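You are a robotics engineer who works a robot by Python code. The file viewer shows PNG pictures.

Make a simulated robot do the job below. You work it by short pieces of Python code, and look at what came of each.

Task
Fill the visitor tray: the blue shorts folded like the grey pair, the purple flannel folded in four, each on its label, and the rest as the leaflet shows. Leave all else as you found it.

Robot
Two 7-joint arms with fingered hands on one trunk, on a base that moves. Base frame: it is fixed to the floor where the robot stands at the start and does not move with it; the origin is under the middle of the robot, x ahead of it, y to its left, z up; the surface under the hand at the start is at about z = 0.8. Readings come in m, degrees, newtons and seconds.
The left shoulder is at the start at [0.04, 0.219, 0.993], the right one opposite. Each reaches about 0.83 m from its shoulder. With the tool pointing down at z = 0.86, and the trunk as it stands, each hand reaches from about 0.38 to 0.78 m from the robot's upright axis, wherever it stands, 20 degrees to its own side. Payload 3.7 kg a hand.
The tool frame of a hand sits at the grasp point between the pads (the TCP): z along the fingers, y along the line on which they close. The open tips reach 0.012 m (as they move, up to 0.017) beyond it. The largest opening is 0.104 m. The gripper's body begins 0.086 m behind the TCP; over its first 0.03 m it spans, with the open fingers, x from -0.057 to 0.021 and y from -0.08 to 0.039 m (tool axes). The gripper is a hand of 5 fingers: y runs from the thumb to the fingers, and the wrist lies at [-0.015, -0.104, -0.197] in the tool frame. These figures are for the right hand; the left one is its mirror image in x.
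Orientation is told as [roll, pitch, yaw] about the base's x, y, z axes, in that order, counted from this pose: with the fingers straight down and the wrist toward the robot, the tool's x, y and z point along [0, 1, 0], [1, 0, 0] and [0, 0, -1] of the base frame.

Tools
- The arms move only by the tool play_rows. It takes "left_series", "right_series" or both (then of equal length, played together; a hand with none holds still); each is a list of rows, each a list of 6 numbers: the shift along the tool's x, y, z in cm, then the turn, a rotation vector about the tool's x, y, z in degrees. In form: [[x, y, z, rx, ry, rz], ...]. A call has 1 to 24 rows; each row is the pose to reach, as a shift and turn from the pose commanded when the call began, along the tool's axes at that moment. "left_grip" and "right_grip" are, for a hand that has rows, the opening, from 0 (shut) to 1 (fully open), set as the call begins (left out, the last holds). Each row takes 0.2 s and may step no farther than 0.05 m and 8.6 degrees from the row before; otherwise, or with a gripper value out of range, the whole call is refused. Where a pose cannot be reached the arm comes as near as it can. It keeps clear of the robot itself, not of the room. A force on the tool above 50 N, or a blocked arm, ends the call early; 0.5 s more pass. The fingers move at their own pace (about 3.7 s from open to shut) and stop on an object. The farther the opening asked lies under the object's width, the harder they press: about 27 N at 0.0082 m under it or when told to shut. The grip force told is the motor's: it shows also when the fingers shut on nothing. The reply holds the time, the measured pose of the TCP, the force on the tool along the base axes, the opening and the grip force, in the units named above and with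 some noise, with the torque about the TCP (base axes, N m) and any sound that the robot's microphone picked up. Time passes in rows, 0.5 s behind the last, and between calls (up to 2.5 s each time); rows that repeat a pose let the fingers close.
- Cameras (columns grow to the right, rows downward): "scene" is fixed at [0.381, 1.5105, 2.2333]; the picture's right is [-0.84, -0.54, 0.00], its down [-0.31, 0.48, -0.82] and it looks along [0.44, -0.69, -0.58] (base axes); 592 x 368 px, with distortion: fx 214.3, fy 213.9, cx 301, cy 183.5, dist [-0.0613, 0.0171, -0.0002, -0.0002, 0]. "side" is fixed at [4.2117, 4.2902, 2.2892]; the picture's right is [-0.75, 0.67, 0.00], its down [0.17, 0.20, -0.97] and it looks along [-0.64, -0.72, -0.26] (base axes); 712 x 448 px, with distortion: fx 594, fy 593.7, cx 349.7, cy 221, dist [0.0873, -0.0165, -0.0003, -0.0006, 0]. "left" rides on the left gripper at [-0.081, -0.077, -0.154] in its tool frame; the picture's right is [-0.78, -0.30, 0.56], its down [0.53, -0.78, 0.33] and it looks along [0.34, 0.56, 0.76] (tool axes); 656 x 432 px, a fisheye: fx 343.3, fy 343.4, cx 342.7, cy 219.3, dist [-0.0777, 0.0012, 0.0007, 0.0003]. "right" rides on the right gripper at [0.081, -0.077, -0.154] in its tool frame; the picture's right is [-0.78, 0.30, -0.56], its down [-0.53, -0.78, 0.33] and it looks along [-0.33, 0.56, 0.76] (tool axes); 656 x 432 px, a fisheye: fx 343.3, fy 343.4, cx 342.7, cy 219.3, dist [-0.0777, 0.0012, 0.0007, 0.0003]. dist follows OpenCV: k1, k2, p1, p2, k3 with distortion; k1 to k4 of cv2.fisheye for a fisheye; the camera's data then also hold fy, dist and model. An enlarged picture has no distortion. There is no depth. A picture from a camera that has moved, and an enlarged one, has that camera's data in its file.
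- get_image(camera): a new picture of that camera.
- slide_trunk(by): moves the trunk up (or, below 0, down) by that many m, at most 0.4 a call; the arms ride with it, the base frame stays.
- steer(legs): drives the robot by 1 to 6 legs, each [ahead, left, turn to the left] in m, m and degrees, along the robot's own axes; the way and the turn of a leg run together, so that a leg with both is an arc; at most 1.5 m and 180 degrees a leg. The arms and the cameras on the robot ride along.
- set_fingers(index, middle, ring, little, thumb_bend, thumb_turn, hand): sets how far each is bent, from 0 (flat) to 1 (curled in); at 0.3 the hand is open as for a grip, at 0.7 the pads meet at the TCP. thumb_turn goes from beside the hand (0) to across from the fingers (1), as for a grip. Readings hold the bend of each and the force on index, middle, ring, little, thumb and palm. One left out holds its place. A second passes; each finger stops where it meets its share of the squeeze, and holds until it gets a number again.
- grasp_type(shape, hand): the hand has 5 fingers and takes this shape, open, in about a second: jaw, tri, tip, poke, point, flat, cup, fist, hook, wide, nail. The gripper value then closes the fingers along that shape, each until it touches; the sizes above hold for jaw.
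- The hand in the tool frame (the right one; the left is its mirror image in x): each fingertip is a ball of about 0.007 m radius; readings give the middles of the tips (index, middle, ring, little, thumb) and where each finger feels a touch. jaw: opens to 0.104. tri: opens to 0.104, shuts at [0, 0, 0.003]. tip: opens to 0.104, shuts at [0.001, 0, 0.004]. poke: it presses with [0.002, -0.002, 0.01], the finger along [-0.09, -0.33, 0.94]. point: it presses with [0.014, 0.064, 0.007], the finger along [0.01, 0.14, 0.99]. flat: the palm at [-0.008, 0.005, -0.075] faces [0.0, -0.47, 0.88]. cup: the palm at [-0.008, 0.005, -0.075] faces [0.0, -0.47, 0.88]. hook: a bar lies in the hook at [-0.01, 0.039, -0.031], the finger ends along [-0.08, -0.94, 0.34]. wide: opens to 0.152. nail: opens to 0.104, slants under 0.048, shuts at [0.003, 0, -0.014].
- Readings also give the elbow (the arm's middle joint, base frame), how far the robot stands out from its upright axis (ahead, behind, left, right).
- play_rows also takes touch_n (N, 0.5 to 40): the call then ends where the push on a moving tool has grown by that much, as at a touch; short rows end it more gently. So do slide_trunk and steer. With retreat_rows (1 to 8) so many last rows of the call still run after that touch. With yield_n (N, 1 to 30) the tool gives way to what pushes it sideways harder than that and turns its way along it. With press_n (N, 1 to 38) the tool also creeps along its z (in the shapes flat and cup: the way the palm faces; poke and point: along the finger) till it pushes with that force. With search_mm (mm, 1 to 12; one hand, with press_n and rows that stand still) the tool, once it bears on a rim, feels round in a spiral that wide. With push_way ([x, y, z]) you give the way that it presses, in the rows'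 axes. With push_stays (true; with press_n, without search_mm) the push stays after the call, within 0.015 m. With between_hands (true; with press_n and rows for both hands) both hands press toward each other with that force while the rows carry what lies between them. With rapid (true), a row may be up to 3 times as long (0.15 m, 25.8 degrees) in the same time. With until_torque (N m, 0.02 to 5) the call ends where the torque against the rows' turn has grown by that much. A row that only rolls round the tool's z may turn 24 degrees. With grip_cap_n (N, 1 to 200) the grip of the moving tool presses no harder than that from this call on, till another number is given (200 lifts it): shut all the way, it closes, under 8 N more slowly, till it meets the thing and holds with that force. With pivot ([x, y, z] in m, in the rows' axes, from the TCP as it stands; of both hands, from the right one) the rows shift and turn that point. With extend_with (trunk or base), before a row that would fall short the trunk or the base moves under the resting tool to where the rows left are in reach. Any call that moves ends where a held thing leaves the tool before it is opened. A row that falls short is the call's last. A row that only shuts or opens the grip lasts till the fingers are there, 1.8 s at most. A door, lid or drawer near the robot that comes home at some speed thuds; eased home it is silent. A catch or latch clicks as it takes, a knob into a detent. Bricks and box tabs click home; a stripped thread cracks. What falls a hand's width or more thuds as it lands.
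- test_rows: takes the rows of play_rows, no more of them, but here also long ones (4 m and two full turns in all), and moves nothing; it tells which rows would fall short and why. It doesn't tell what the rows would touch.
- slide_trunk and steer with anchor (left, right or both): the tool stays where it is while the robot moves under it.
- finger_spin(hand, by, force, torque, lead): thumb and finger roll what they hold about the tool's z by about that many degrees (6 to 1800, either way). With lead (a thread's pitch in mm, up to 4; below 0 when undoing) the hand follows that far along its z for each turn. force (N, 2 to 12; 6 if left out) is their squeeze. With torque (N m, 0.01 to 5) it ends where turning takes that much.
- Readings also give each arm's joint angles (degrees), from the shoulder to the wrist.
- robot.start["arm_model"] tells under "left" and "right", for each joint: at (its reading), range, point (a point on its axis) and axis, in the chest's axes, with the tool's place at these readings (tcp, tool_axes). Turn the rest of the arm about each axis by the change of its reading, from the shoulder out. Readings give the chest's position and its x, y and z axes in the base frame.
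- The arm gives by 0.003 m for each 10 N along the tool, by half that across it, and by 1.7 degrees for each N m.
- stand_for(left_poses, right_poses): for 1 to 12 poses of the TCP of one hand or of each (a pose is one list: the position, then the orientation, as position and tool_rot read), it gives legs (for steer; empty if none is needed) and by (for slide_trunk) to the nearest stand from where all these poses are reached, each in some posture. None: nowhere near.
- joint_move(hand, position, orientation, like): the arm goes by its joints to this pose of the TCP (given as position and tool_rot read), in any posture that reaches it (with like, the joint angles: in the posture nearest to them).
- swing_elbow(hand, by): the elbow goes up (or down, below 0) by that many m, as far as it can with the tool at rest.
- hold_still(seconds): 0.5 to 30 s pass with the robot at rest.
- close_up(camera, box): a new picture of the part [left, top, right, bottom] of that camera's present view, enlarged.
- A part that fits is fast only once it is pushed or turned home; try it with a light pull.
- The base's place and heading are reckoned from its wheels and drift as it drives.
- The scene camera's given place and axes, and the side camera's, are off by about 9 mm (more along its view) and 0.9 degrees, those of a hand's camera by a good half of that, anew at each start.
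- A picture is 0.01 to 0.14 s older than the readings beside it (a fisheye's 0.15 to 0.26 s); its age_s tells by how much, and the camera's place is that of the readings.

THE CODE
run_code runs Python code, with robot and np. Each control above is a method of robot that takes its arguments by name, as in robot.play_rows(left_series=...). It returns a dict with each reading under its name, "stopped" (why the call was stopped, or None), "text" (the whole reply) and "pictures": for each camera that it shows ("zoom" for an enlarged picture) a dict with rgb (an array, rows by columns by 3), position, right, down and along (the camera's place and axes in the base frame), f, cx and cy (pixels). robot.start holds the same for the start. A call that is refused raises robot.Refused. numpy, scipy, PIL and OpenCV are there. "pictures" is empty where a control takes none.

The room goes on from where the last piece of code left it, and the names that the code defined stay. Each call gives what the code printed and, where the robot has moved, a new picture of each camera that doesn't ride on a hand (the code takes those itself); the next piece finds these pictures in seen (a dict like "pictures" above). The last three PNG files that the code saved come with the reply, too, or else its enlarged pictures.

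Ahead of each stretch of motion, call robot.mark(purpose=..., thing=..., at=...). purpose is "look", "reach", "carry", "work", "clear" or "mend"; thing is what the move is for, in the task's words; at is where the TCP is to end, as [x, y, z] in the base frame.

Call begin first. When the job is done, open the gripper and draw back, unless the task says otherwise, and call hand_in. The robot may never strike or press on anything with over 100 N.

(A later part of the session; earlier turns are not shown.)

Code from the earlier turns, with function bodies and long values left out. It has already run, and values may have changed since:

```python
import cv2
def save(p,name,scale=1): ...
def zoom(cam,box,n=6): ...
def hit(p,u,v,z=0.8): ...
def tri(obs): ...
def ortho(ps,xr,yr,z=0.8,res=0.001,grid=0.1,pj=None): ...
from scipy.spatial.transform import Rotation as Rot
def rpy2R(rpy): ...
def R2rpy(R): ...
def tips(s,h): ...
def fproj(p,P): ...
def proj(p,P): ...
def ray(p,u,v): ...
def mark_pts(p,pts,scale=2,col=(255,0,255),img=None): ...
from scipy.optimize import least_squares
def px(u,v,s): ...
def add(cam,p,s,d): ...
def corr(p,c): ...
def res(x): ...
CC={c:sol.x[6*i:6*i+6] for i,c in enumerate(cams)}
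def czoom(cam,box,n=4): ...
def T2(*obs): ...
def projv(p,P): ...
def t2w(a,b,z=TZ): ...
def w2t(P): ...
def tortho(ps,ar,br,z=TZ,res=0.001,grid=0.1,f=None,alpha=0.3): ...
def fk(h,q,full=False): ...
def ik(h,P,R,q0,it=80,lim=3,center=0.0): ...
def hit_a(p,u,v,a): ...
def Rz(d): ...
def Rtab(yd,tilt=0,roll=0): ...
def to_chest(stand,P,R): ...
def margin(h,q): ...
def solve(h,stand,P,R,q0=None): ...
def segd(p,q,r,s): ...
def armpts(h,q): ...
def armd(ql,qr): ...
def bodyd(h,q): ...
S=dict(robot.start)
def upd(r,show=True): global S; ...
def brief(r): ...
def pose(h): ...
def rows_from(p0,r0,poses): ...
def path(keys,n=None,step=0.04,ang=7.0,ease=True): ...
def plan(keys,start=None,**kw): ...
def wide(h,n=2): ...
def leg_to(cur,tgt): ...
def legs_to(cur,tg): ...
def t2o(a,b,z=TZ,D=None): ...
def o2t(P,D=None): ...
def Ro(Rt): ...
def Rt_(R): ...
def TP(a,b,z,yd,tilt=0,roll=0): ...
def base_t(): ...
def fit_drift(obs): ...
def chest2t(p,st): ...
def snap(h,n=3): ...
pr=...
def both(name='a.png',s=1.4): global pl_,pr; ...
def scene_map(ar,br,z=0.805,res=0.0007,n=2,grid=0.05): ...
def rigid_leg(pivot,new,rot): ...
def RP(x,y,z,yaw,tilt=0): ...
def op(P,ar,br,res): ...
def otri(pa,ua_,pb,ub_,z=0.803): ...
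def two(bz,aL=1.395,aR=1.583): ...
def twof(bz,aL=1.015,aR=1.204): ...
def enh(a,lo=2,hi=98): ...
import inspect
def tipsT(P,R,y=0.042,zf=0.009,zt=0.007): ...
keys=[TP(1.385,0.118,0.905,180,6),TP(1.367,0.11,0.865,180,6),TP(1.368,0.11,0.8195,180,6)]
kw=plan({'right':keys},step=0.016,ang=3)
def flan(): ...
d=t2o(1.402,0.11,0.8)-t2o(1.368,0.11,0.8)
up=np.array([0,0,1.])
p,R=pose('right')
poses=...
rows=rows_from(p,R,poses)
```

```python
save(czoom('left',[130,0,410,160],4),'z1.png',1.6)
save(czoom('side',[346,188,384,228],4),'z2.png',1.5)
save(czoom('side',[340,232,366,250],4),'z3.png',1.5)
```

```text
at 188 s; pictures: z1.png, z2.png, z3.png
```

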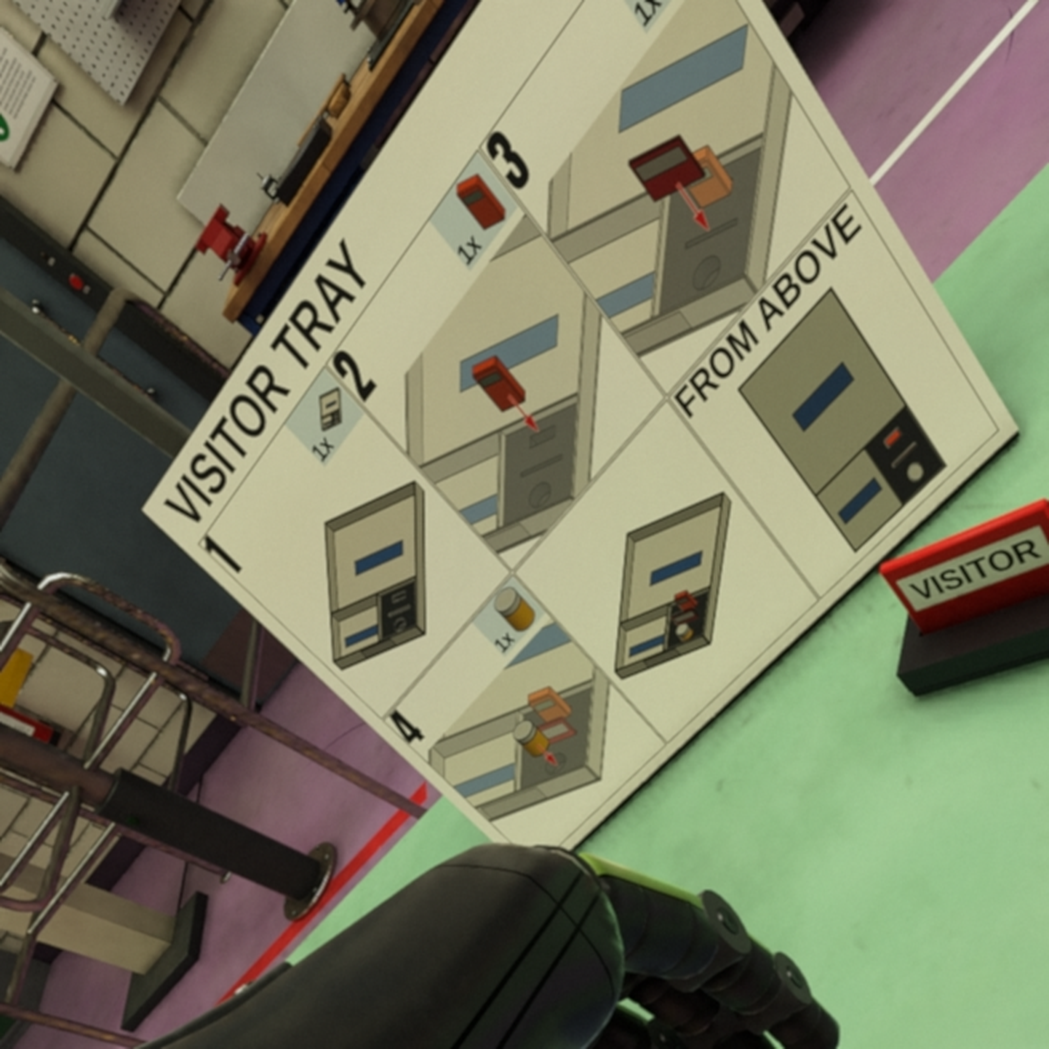

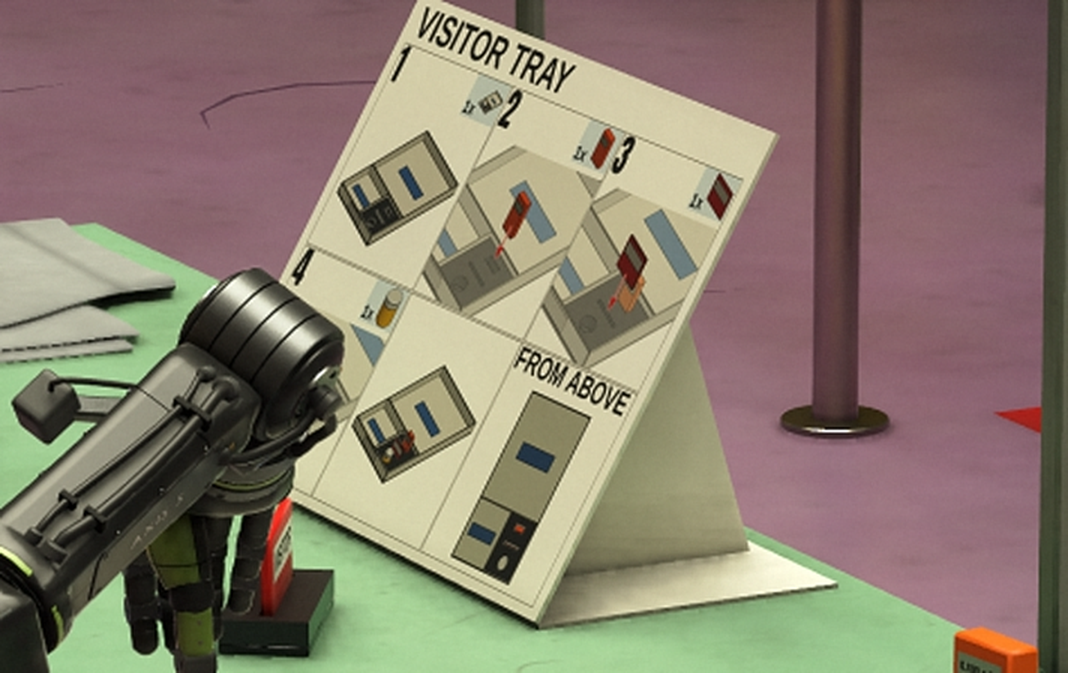

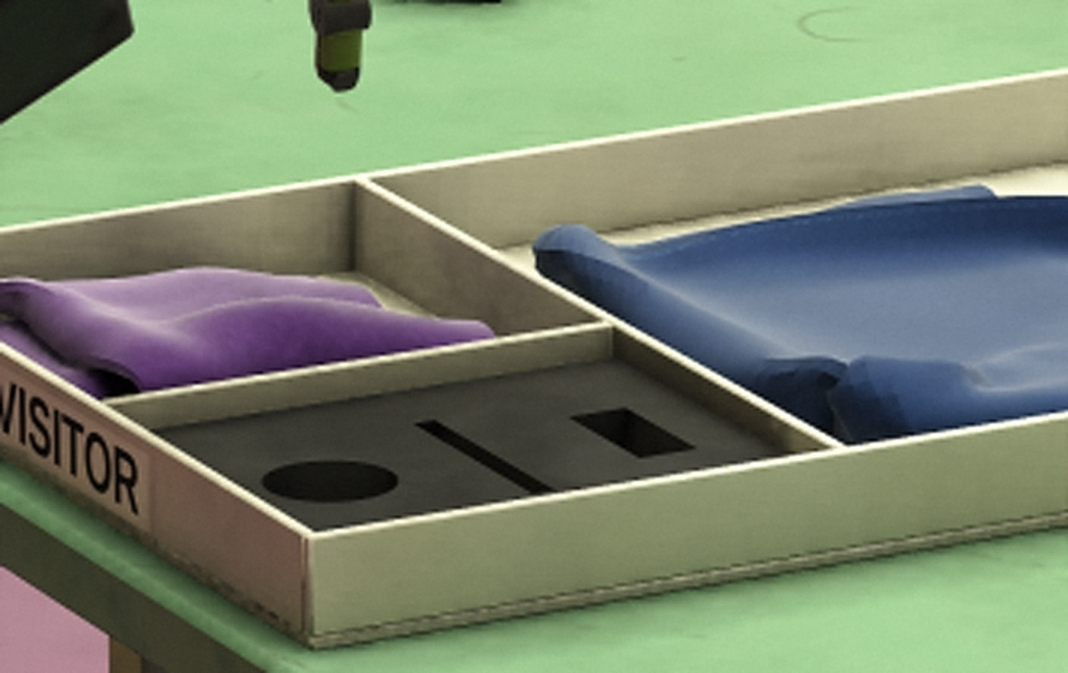

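```python
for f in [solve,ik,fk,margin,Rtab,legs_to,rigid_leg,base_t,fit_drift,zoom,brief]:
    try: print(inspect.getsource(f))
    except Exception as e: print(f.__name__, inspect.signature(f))
print({k:v for k,v in S.items() if k not in('text',)})
print(w2t(np.array([0.381,1.5105,2.2333])),w2t(np.array([4.2117,4.2902,2.2892])))
print(CC)
print([ (j['range']) for j in robot.start['arm_model']['right']['joints']] if 'joints' in robot.start['arm_model']['right'] else robot.start['arm_model']['right'])
```

```text
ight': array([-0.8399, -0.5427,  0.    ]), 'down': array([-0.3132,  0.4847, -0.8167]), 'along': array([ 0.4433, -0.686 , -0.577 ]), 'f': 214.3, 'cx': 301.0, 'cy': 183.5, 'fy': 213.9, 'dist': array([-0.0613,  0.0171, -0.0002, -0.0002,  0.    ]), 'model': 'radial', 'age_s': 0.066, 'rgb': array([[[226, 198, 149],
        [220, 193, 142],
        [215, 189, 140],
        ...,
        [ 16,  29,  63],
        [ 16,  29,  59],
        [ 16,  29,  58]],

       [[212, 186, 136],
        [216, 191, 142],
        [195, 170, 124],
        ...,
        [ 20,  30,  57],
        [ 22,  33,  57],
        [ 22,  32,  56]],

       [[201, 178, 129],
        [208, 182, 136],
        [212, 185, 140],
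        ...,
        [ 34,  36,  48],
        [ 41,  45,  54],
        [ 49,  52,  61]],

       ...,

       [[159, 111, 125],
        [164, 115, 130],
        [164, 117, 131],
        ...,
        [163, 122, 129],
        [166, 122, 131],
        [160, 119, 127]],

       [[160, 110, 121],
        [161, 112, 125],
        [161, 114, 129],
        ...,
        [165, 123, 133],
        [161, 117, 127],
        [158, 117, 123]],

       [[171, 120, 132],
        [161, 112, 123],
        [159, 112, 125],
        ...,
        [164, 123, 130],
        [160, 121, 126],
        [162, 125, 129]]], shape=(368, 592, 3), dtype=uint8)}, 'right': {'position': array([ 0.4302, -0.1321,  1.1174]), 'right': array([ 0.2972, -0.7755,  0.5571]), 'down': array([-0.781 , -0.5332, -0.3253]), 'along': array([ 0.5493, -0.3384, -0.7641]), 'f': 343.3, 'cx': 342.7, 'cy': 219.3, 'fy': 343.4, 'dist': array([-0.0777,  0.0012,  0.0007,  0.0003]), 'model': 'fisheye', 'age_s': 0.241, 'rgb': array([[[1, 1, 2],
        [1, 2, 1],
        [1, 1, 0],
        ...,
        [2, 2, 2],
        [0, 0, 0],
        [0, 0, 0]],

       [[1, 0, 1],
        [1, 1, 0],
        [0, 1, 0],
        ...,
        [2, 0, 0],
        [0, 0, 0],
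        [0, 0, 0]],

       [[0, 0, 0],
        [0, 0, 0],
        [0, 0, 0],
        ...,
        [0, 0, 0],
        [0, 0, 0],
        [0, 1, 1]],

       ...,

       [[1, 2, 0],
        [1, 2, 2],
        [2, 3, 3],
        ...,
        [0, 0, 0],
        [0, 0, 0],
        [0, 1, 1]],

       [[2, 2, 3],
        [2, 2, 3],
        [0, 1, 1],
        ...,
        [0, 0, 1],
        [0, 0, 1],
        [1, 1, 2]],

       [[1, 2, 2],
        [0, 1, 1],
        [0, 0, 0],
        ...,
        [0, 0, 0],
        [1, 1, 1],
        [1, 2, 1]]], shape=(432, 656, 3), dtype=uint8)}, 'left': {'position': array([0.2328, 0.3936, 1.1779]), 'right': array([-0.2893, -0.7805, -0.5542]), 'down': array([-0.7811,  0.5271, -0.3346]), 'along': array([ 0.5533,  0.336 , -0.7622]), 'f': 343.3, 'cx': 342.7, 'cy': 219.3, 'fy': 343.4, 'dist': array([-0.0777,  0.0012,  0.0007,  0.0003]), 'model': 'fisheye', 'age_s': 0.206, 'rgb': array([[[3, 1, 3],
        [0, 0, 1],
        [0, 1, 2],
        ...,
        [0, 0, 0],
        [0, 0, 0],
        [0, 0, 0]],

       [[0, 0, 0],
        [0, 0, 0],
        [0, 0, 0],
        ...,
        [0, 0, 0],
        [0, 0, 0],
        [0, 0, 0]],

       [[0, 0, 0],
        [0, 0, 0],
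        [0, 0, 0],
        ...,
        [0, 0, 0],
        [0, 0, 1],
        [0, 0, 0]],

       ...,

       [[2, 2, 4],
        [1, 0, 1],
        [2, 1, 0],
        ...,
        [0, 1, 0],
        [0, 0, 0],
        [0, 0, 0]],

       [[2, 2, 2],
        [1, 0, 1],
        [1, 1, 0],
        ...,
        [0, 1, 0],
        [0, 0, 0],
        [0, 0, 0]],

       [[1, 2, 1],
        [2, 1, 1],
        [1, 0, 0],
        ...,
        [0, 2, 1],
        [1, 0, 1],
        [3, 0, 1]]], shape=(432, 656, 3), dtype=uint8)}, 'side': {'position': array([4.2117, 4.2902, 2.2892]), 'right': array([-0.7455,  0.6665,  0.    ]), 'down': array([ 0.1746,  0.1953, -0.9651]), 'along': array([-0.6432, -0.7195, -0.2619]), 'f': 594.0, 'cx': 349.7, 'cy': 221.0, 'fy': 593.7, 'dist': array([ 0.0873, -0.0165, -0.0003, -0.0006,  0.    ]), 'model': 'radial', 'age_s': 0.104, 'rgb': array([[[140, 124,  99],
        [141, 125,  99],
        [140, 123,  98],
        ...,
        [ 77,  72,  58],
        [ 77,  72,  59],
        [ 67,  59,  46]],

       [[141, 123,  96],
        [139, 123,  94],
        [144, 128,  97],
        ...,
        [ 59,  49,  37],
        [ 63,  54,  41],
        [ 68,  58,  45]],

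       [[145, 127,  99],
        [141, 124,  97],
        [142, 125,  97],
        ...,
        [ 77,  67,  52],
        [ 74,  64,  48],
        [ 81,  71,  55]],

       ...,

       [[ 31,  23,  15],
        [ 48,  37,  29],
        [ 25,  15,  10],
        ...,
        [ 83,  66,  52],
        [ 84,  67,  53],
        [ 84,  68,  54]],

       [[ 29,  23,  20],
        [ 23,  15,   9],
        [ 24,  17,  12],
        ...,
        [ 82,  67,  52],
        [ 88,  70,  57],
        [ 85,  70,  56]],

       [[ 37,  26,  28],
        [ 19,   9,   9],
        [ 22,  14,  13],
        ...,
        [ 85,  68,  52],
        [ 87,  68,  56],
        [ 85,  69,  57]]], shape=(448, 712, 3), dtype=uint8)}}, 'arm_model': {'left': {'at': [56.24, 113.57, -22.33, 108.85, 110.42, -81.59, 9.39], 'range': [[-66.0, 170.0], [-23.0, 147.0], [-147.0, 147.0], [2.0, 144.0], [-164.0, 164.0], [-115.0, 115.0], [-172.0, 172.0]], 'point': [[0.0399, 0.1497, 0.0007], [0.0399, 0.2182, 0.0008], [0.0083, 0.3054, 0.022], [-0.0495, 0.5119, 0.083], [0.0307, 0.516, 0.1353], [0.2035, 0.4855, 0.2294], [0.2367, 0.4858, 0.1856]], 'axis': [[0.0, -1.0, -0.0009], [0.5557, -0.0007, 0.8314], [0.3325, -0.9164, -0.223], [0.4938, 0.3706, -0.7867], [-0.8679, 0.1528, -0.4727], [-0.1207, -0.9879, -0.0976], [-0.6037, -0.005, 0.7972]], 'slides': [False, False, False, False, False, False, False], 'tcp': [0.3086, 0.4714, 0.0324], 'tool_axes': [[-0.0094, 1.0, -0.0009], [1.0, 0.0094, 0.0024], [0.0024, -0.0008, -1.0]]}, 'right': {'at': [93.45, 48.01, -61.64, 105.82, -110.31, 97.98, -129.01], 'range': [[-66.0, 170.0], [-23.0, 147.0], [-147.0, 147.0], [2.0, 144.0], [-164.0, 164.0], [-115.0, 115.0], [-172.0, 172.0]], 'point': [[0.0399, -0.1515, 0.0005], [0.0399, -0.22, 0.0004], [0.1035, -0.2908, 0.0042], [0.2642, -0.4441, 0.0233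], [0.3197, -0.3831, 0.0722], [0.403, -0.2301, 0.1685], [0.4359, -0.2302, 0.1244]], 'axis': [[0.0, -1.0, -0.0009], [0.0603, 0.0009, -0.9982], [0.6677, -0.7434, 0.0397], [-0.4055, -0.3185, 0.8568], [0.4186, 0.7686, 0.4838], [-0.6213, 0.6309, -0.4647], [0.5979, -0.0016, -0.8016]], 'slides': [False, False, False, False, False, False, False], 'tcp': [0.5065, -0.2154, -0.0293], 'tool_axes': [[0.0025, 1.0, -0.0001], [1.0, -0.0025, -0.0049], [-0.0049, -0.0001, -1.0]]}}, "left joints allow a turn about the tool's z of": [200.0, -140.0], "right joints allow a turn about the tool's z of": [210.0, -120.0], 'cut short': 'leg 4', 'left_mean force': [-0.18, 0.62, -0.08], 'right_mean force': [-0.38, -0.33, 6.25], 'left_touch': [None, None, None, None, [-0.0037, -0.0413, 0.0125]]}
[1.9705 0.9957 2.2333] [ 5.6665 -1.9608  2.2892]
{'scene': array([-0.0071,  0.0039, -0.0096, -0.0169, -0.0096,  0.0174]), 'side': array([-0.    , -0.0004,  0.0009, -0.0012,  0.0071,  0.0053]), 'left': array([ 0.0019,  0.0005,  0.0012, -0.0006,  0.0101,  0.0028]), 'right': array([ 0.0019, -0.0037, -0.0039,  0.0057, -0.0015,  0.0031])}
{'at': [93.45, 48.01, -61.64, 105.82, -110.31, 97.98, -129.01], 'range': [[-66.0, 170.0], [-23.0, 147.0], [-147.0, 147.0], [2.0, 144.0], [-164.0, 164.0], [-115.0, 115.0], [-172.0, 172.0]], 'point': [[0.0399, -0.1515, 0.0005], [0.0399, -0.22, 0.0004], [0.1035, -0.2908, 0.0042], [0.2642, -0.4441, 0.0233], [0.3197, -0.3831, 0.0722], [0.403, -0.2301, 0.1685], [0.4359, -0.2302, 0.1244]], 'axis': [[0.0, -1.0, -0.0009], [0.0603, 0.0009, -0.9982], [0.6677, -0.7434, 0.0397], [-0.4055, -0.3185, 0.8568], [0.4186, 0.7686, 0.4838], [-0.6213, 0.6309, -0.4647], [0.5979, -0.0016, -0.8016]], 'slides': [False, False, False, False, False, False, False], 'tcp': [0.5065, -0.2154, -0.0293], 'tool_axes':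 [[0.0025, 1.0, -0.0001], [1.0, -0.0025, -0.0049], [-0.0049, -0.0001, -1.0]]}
at 188 s; pictures: none, as the robot has not moved
```

```python
def rep(h,stand,P,yd,tilt,roll=0,q0=None):
    q,e=solve(h,stand,np.array(P),Rtab(yd,tilt,roll),q0)
    return '%s e=%.3f m=%.0f q=%s'%(h[0],e,margin(h,q),np.round(q).astype(int).tolist())
for st in [(1.15,-0.18,90,1.0),(1.15,-0.18,90,1.06),(1.3,-0.18,90,1.02),(1.3,-0.18,110,1.02),(1.15,-0.14,90,1.02),(1.15,-0.10,90,1.02)]:
    print(st)
    for tilt in(0,10,20,30,40):
        print('  ',tilt,rep('right',st,(1.35,0.65,0.865),90,tilt))
save(czoom('side',[245,180,365,345],3),'z1.png',1.6)
save(czoom('scene',[225,165,345,275],3),'z2.png',1.6)
```

```text
(1.15, -0.18, 90, 1.0)
   0 r e=0.064 m=8 q=[92, 4, -64, 10, 60, -53, 7]
   10 r e=0.037 m=8 q=[91, 4, -62, 10, 56, -45, 8]
   20 r e=0.012 m=10 q=[88, 4, -60, 12, 52, -36, 10]
   30 r e=0.000 m=26 q=[82, 11, -61, 28, 38, -31, 27]
   40 r e=0.000 m=39 q=[75, 16, -58, 41, 15, -27, 45]
(1.15, -0.18, 90, 1.06)
   0 r e=0.063 m=8 q=[87, 4, -64, 10, 59, -48, 8]
   10 r e=0.037 m=8 q=[85, 4, -62, 10, 56, -40, 8]
   20 r e=0.014 m=12 q=[82, 5, -61, 14, 49, -32, 13]
   30 r e=0.000 m=21 q=[77, 9, -61, 23, 35, -24, 28]
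   40 r e=0.000 m=33 q=[69, 13, -54, 35, 4, -20, 51]
(1.3, -0.18, 90, 1.02)
   0 r e=0.078 m=8 q=[90, -8, -69, 10, 55, -51, 22]
   10 r e=0.052 m=10 q=[89, -8, -69, 12, 49, -44, 27]
   20 r e=0.031 m=15 q=[86, -6, -70, 17, 39, -38, 36]
   30 r e=0.011 m=12 q=[84, -8, -67, 14, 24, -30, 46]
   40 r e=0.000 m=17 q=[78, -6, -63, 20, -4, -26, 66]
(1.3, -0.18, 110, 1.02)
   0 r e=0.013 m=8 q=[91, 12, -63, 10, 52, -59, 19]
   10 r e=0.000 m=33 q=[85, 23, -65, 35, 43, -58, 34]
   20 r e=0.000 m=50 q=[79, 30, -64, 52, 31, -56, 48]
   30 r e=0.000 m=56 q=[72, 33, -61, 62, 16, -53, 58]
   40 r e=0.000 m=57 q=[65, 34, -57, 67, -2, -50, 67]
(1.15, -0.14, 90, 1.02)
   0 r e=0.030 m=8 q=[91, 4, -63, 10, 59, -56, 6]
   10 r e=0.002 m=6 q=[90, 3, -59, 8, 55, -47, 5]
   20 r e=0.000 m=40 q=[81, 17, -63, 42, 42, -46, 28]
   30 r e=0.000 m=46 q=[74, 23, -62, 54, 27, -40, 42]
   40 r e=0.000 m=47 q=[67, 24, -56, 60, 8, -35, 53]
(1.15, -0.1, 90, 1.02)
   0 r e=0.000 m=19 q=[89, 9, -63, 21, 57, -62, 12]
   10 r e=0.000 m=44 q=[83, 21, -66, 48, 50, -59, 28]
   20 r e=0.000 m=50 q=[77, 27, -65, 62, 38, -53, 39]
   30 r e=0.000 m=53 q=[71, 30, -62, 70, 23, -48, 48]
   40 r e=0.000 m=53 q=[63, 30, -56, 75, 6, -42, 57]
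at 188 s; pictures: z1.png, z2.png
```

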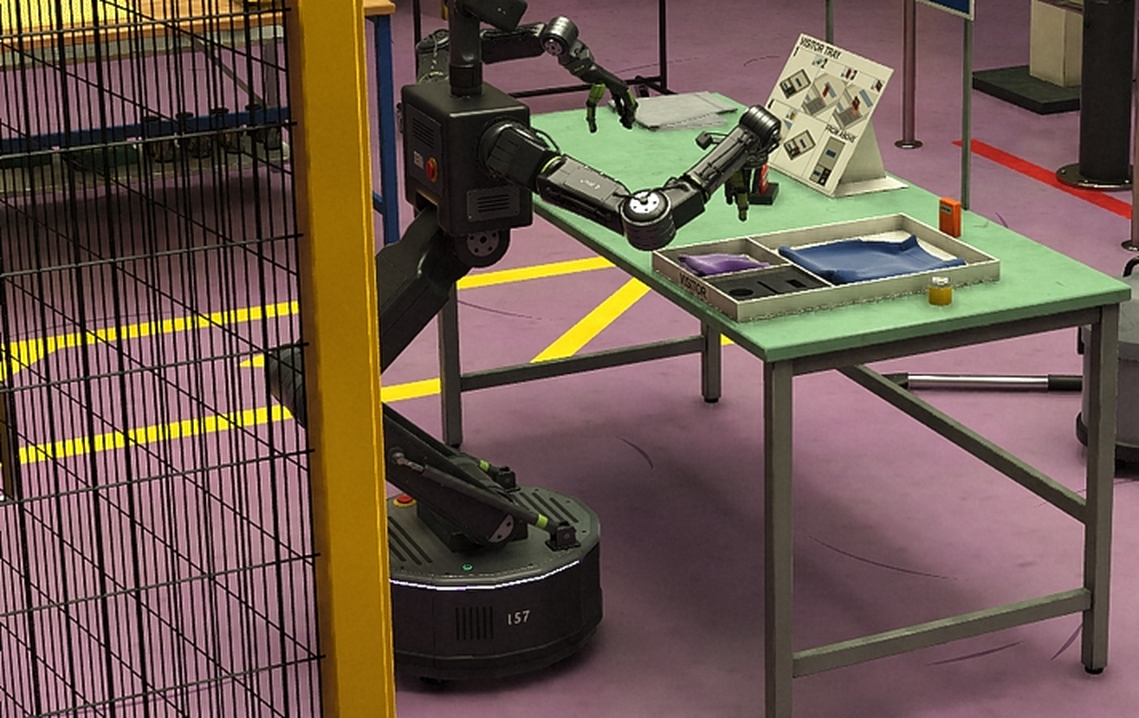

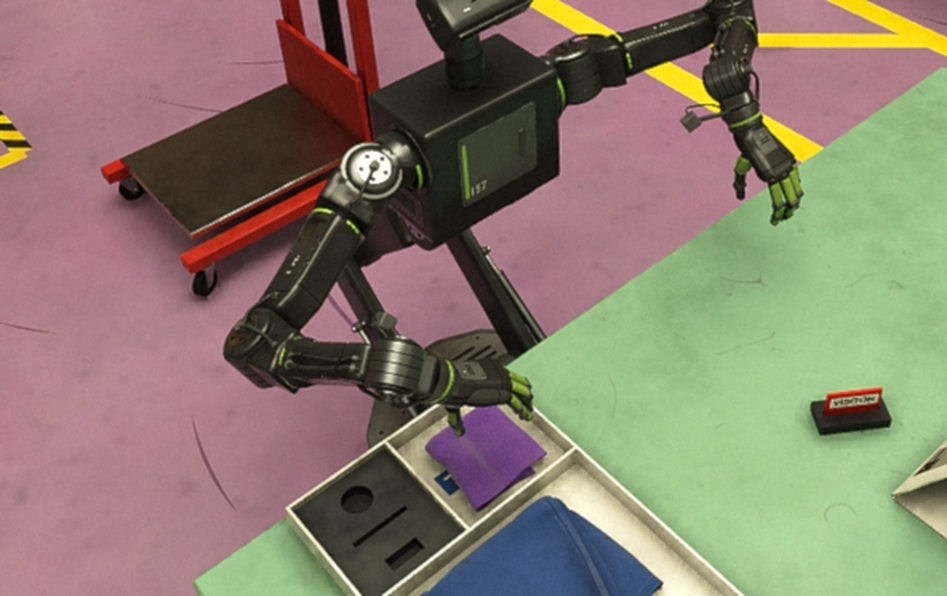

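```python
def camz(cam,c,half=0.06,n=6):
    """zoom of a fixed camera round table point c"""
    p0=corr(robot.start['pictures'][cam],CC[cam]);X=t2w(*c);uv=proj(p0,X);r=half*p0['f']/((X-p0['position'])@p0['along'])
    r=max(r,8)
    return czoom(cam,[int(uv[0]-r),int(uv[1]-r),int(uv[0]+r+1),int(uv[1]+r+1)],n)
def crop(p,X,half,scale):
    """crop picture p round world point X, half size in m; returns a picture dict at given scale"""
    uv=proj(p,X);r=int(half*p['f']/((X-p['position'])@p['along']))
    M=np.array([[scale,0,-(uv[0]-r)*scale],[0,scale,-(uv[1]-r)*scale]],float)
    n=int(2*r*scale)
    q=dict(p);q['rgb']=np.clip(cv2.warpAffine(p['rgb'].astype(np.float32),M,(n,n),flags=cv2.INTER_CUBIC),0,255)
    q['f']=p['f']*scale;q['cx']=p['cx']*scale+M[0,2];q['cy']=p['cy']*scale+M[1,2]
    if 'fy' in q: q['fy']=p['fy']*scale
    return q
def fix2(c,half=0.06,size=640,n=6):
    out=[]
    for cam in('side','scene'):
        p=camz(cam,c,half,n);X=t2w(*c);r=int(half*p['f']/((X-p['position'])@p['along']))
        out.append(crop(p,X,half,size/(2*r)+1e-9))
    return out
def side_by(ps,name,gain=1.0,gam=1.0):
    ims=[np.asarray(p['rgb'] if isinstance(p,dict) else p,float) for p in ps];h=min(i.shape[0] for i in ims)
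    save(np.clip(255*(np.concatenate([i[:h] for i in ims],1)*gain/255)**gam,0,255),name)
Dz=fix2((1.35,0.65,0.84));side_by(Dz,'z1.png')
print([ (p['rgb'].shape,p['f'],[k for k in p]) for p in Dz])
Bz=fix2((0.925,0.44,0.835),0.075);side_by(Bz,'z2.png')
Fz=fix2((1.567,0.116,0.823),0.12,800);side_by(Fz,'z3.png',gam=0.7)
```

```text
[((640, 640, 3), 28117.333342822934, ['position', 'right', 'down', 'along', 'f', 'cx', 'cy', 'age_s', 'rgb']), ((640, 640, 3), 7351.4820175817895, ['position', 'right', 'down', 'along', 'f', 'cx', 'cy', 'age_s', 'rgb'])]
at 188 s; pictures: z1.png, z2.png, z3.png
```

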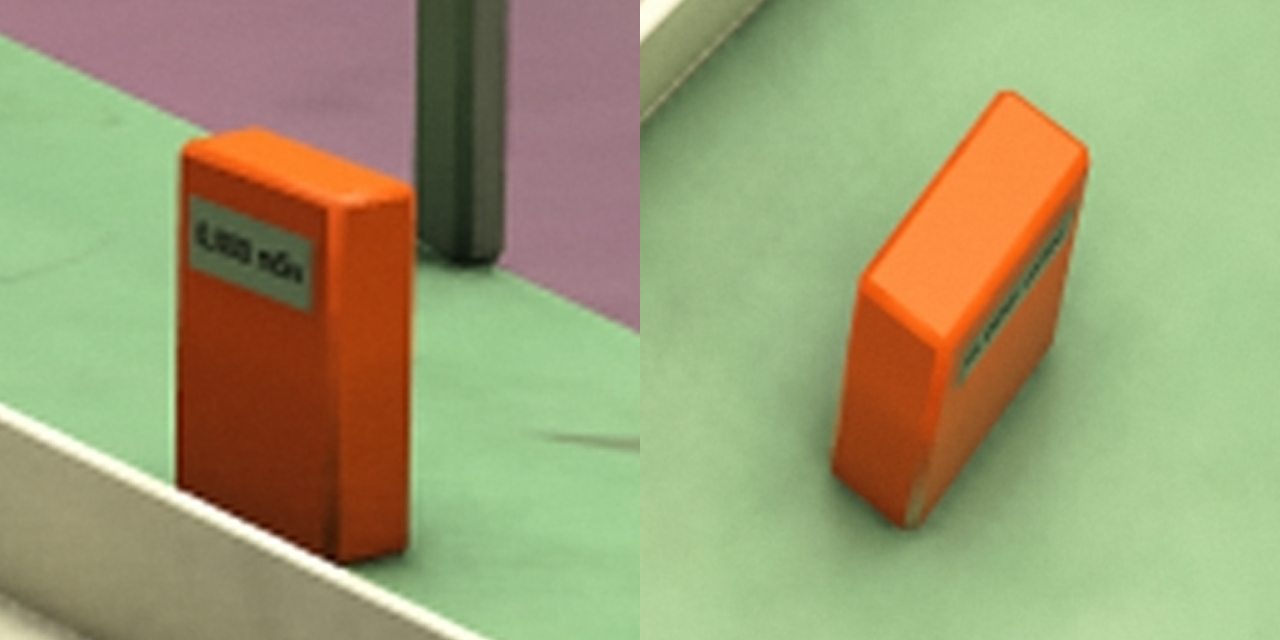

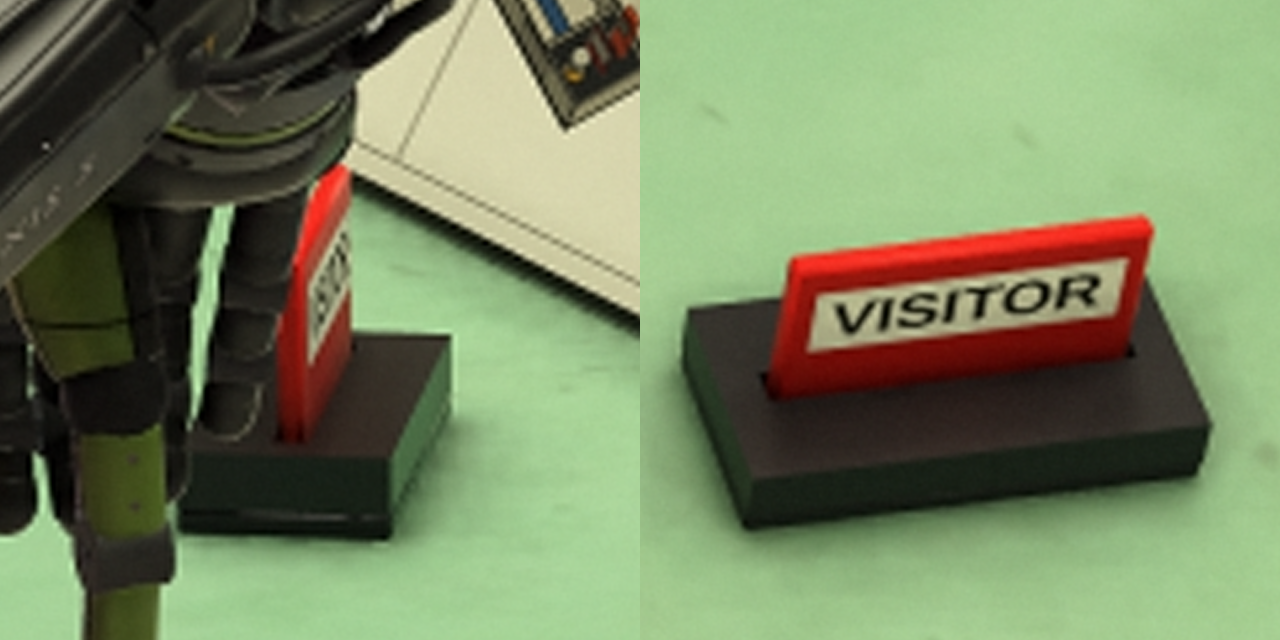

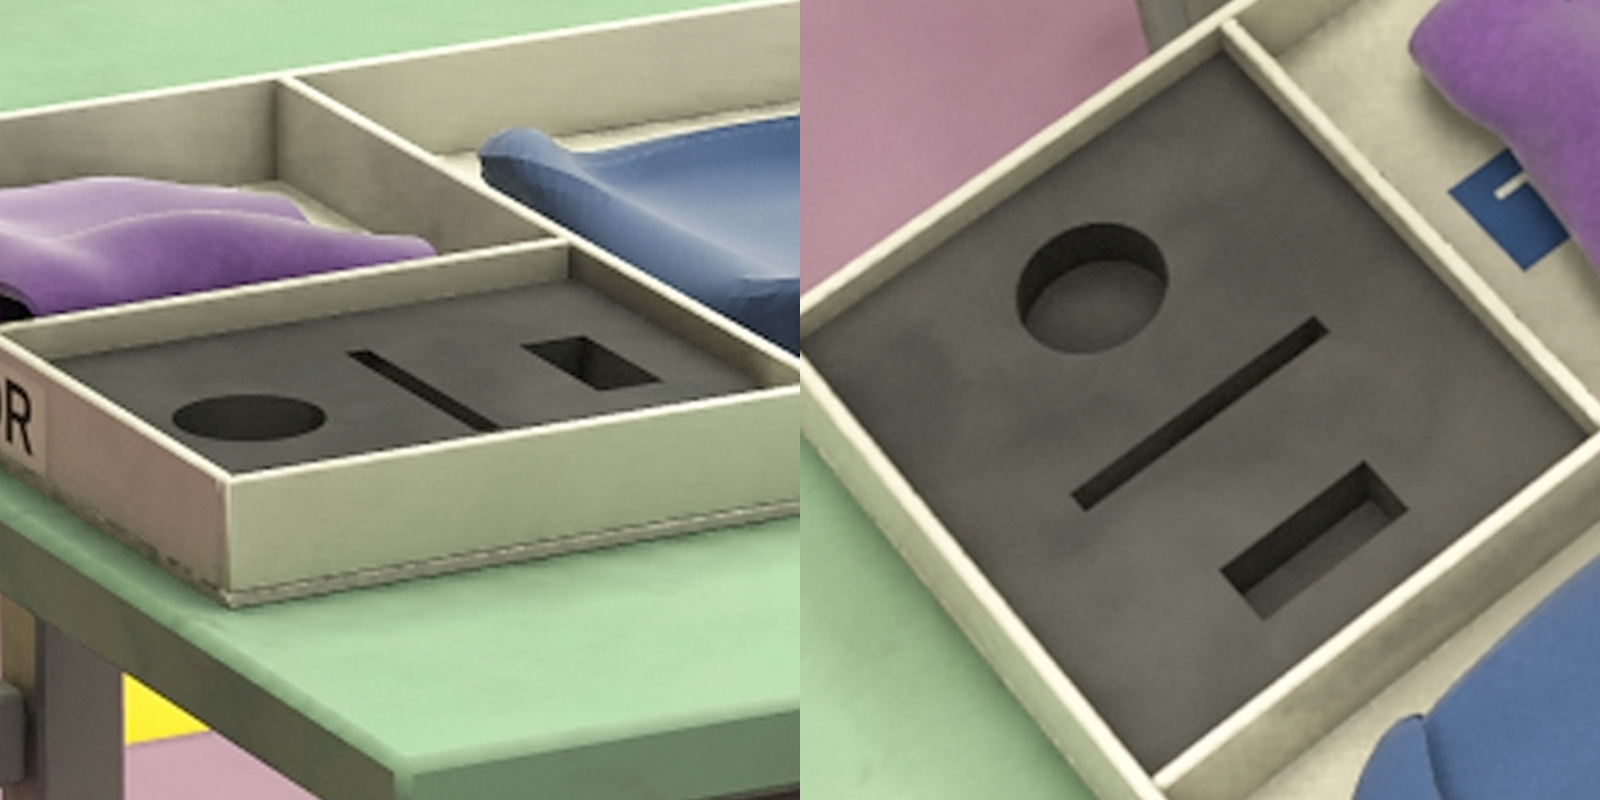

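```python
def t3(ps,u1,u2):
    X,e=tri([(ps[0],*u1),(ps[1],*u2)]);return np.round(w2t(X),4),np.round(e[0],4)
def corners(c,R,dims):
    s=np.array([[i,j,k] for i in(-1,1) for j in(-1,1) for k in(-1,1)])*np.array(dims)/2
    return np.array(c)+s@R.T
def T2W(P): P=np.atleast_2d(P);return np.array([t2w(*p) for p in P])
def T2O(P): P=np.atleast_2d(P);return np.array([t2o(*p) for p in P])
EDG=[(i,j) for i in range(8) for j in range(i) if bin(i^j).count('1')==1]
def draw(p,segs,col=(0,255,255),gam=1.0,img=None):
    im=np.ascontiguousarray(np.clip(255*(np.clip(p['rgb'],0,255)/255)**gam,0,255).astype(np.uint8)) if img is None else img
    for A,B in segs:
        uv=proj(p,np.linspace(A,B,6));cv2.polylines(im,[np.round(uv*16).astype(np.int32)],False,col,1,cv2.LINE_AA,4)
    return im
def boxsegs(C): return [(C[i],C[j]) for i,j in EDG]
def idx(i,j,k): return (i>0)*4+(j>0)*2+(k>0)
def fitbox(obs,x0,free,f=T2W):
    # x = a,b,z,yaw,tiltx,tilty,L,W,H
    x0=np.array(x0,float)
    def C(x): return f(corners(x[:3],Rot.from_euler('ZXY',x[3:6],degrees=True).as_matrix(),x[6:9]))
    def res(v):
        x=x0.copy();x[free]=v;c=C(x)
        return np.concatenate([(proj(p,c[idx(*s)])-np.array(uv))*((c[0]-p['position'])@p['along'])/p['f']*1000 for p,s,uv in obs])
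    s=least_squares(res,x0[free],x_scale=np.array([1e-3]*3+[1]*3+[1e-3]*3)[free]);x=x0.copy();x[free]=s.x
    return x,np.round(s.fun,1),C(x)
sd,sc=Dz
obs=[(sd,(-1,-1,1),(181,150)),(sd,(1,-1,1),(337,205)),(sd,(1,1,1),(414,187)),(sd,(-1,1,1),(255,127)),(sd,(1,1,-1),(409,553)),(sd,(1,-1,-1),(335,568)),
(sc,(-1,-1,1),(366,88)),(sc,(-1,1,1),(451,150)),(sc,(1,1,1),(303,347)),(sc,(1,-1,1),(218,279)),(sc,(1,1,-1),(272,535)),(sc,(1,-1,-1),(191,472)),(sc,(-1,1,-1),(413,347))]
DOS,e,C=fitbox(obs,[1.35,0.65,0.84,0,0,0,0.048,0.02,0.07],[0,1,2,3,6,7,8]);print('dos',np.round(DOS,4),e)
side_by([draw(p,boxsegs(C)) for p in Dz],'z1.png')
sd,sc=Fz
obs=[(sd,(-1,-1,1),(521,345)),(sd,(-1,1,1),(586,335)),(sd,(1,1,1),(663,381)),(sd,(1,-1,1),(598,391)),(sc,(-1,-1,1),(565,460)),(sc,(-1,1,1),(609,509)),(sc,(1,1,1),(463,620)),(sc,(1,-1,1),(419,571))]
POC,e,C1=fitbox(obs,[1.567,0.175,0.82,0,0,0,0.05,0.02,0.0],[0,1,2,3,6,7]);print('pocket',np.round(POC,4),e)
obs=[(sd,(-1,-1,1),(346,353)),(sd,(-1,1,1),(369,350)),(sc,(-1,-1,1),(514,315)),(sc,(-1,1,1),(530,331)),(sc,(1,1,1),(286,512)),(sc,(1,-1,1),(270,495))]
SLO,e,C2=fitbox(obs,[1.567,0.116,0.82,0,0,0,0.09,0.008,0.0],[0,1,2,3,6,7]);print('slot',np.round(SLO,4),e)
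HOL=t3(Fz,(249,417),(292,288));print('hole',HOL)
def circ(c,r,n=24): 
    P=[np.array(c)+r*np.array([np.cos(t),np.sin(t),0]) for t in np.linspace(0,2*np.pi,n+1)];return P
cs=T2W(circ(HOL[0],0.0225));csg=list(zip(cs[:-1],cs[1:]))
side_by([draw(p,boxsegs(C1)+boxsegs(C2)+csg,gam=0.7) for p in Fz],'z3.png')
sd,sc=Bz
obs=[(sc,(1,1,1),(152,266)),(sc,(1,-1,1),(152,256)),(sc,(-1,1,1),(514,222)),(sc,(-1,-1,1),(508,213)),(sd,(-1,1,1),(351,166)),(sd,(1,1,1),(304,262))]
BAD,e,C=fitbox(obs,[0.925,0.44,0.835,-33,0,0,0.085,0.005,0.055],[0,1,2,3,6]);print('badge',np.round(BAD,4),e)
obs=[(sc,(1,-1,1),(47,309)),(sc,(1,1,1),(112,480)),(sc,(-1,1,1),(573,424)),(sc,(1,1,-1),(105,528)),(sc,(-1,1,-1),(559,474)),(sd,(1,1,1),(391,458)),(sd,(-1,1,1),(452,336)),(sd,(1,1,-1),(391,541)),(sd,(1,-1,-1),(178,533)),(sd,(-1,1,-1),(452,415))]
HLD,e,C4=fitbox(obs,[0.925,0.44,0.81,-33,0,0,0.11,0.05,0.02],[0,1,2,3,6,7,8]);print('holder',np.round(HLD,4),e)
side_by([draw(p,boxsegs(C)+boxsegs(C4)) for p in Bz],'z2.png')
```

```text
dos [1.3461 0.6472 0.8336 5.9964 0.     0.     0.0481 0.0182 0.0709] [ 0.2 -1.   0.1 -0.3  0.4  0.3  1.   0.6  0.1  0.4 -0.7  0.5  0.1 -0.1 -0.3  0.3  0.5  0.3  0.7  0.5 -0.3 -0.  -0.4 -0.6 -0.4 -1.3]
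pocket [ 1.5697  0.1791  0.8264 -0.3418  0.      0.      0.0519  0.0218  0.    ] [-0.5 -0.3 -0.7 -0.2 -0.1 -0.2  0.1 -0.1  0.1  0.5 -0.   0.7 -0.1  0.4  0.2 -0.3]
slot [1.57   0.122  0.8263 0.0974 0.     0.     0.0879 0.0078 0.    ] [-0.5 -0.3 -0.5 -0.4  0.1  0.4 -0.1  0.6 -0.2  0.1  0.2 -0.1]
hole (array([1.5703, 0.0637, 0.8265]), np.float64(0.0001))
badge [  0.9245   0.4388   0.834  -34.3461   0.       0.       0.0859   0.005    0.055 ] [ 0.8  1.3 -0.8 -0.4  0.2  1.4 -0.2 -0.5 -0.7 -0.5 -0.8 -0.8]
holder [  0.9245   0.439    0.8076 -34.5738   0.       0.       0.1101   0.0497   0.0192] [ 0.2 -0.1  0.2 -0.2 -0.2 -0.  -0.4  0.9  0.2  0.5 -0.2  0.4 -0.3 -0.2 -0.2 -0.4  0.  -0.2 -0.2 -0.4]
at 188 s; pictures: z1.png, z3.png, z2.png
```

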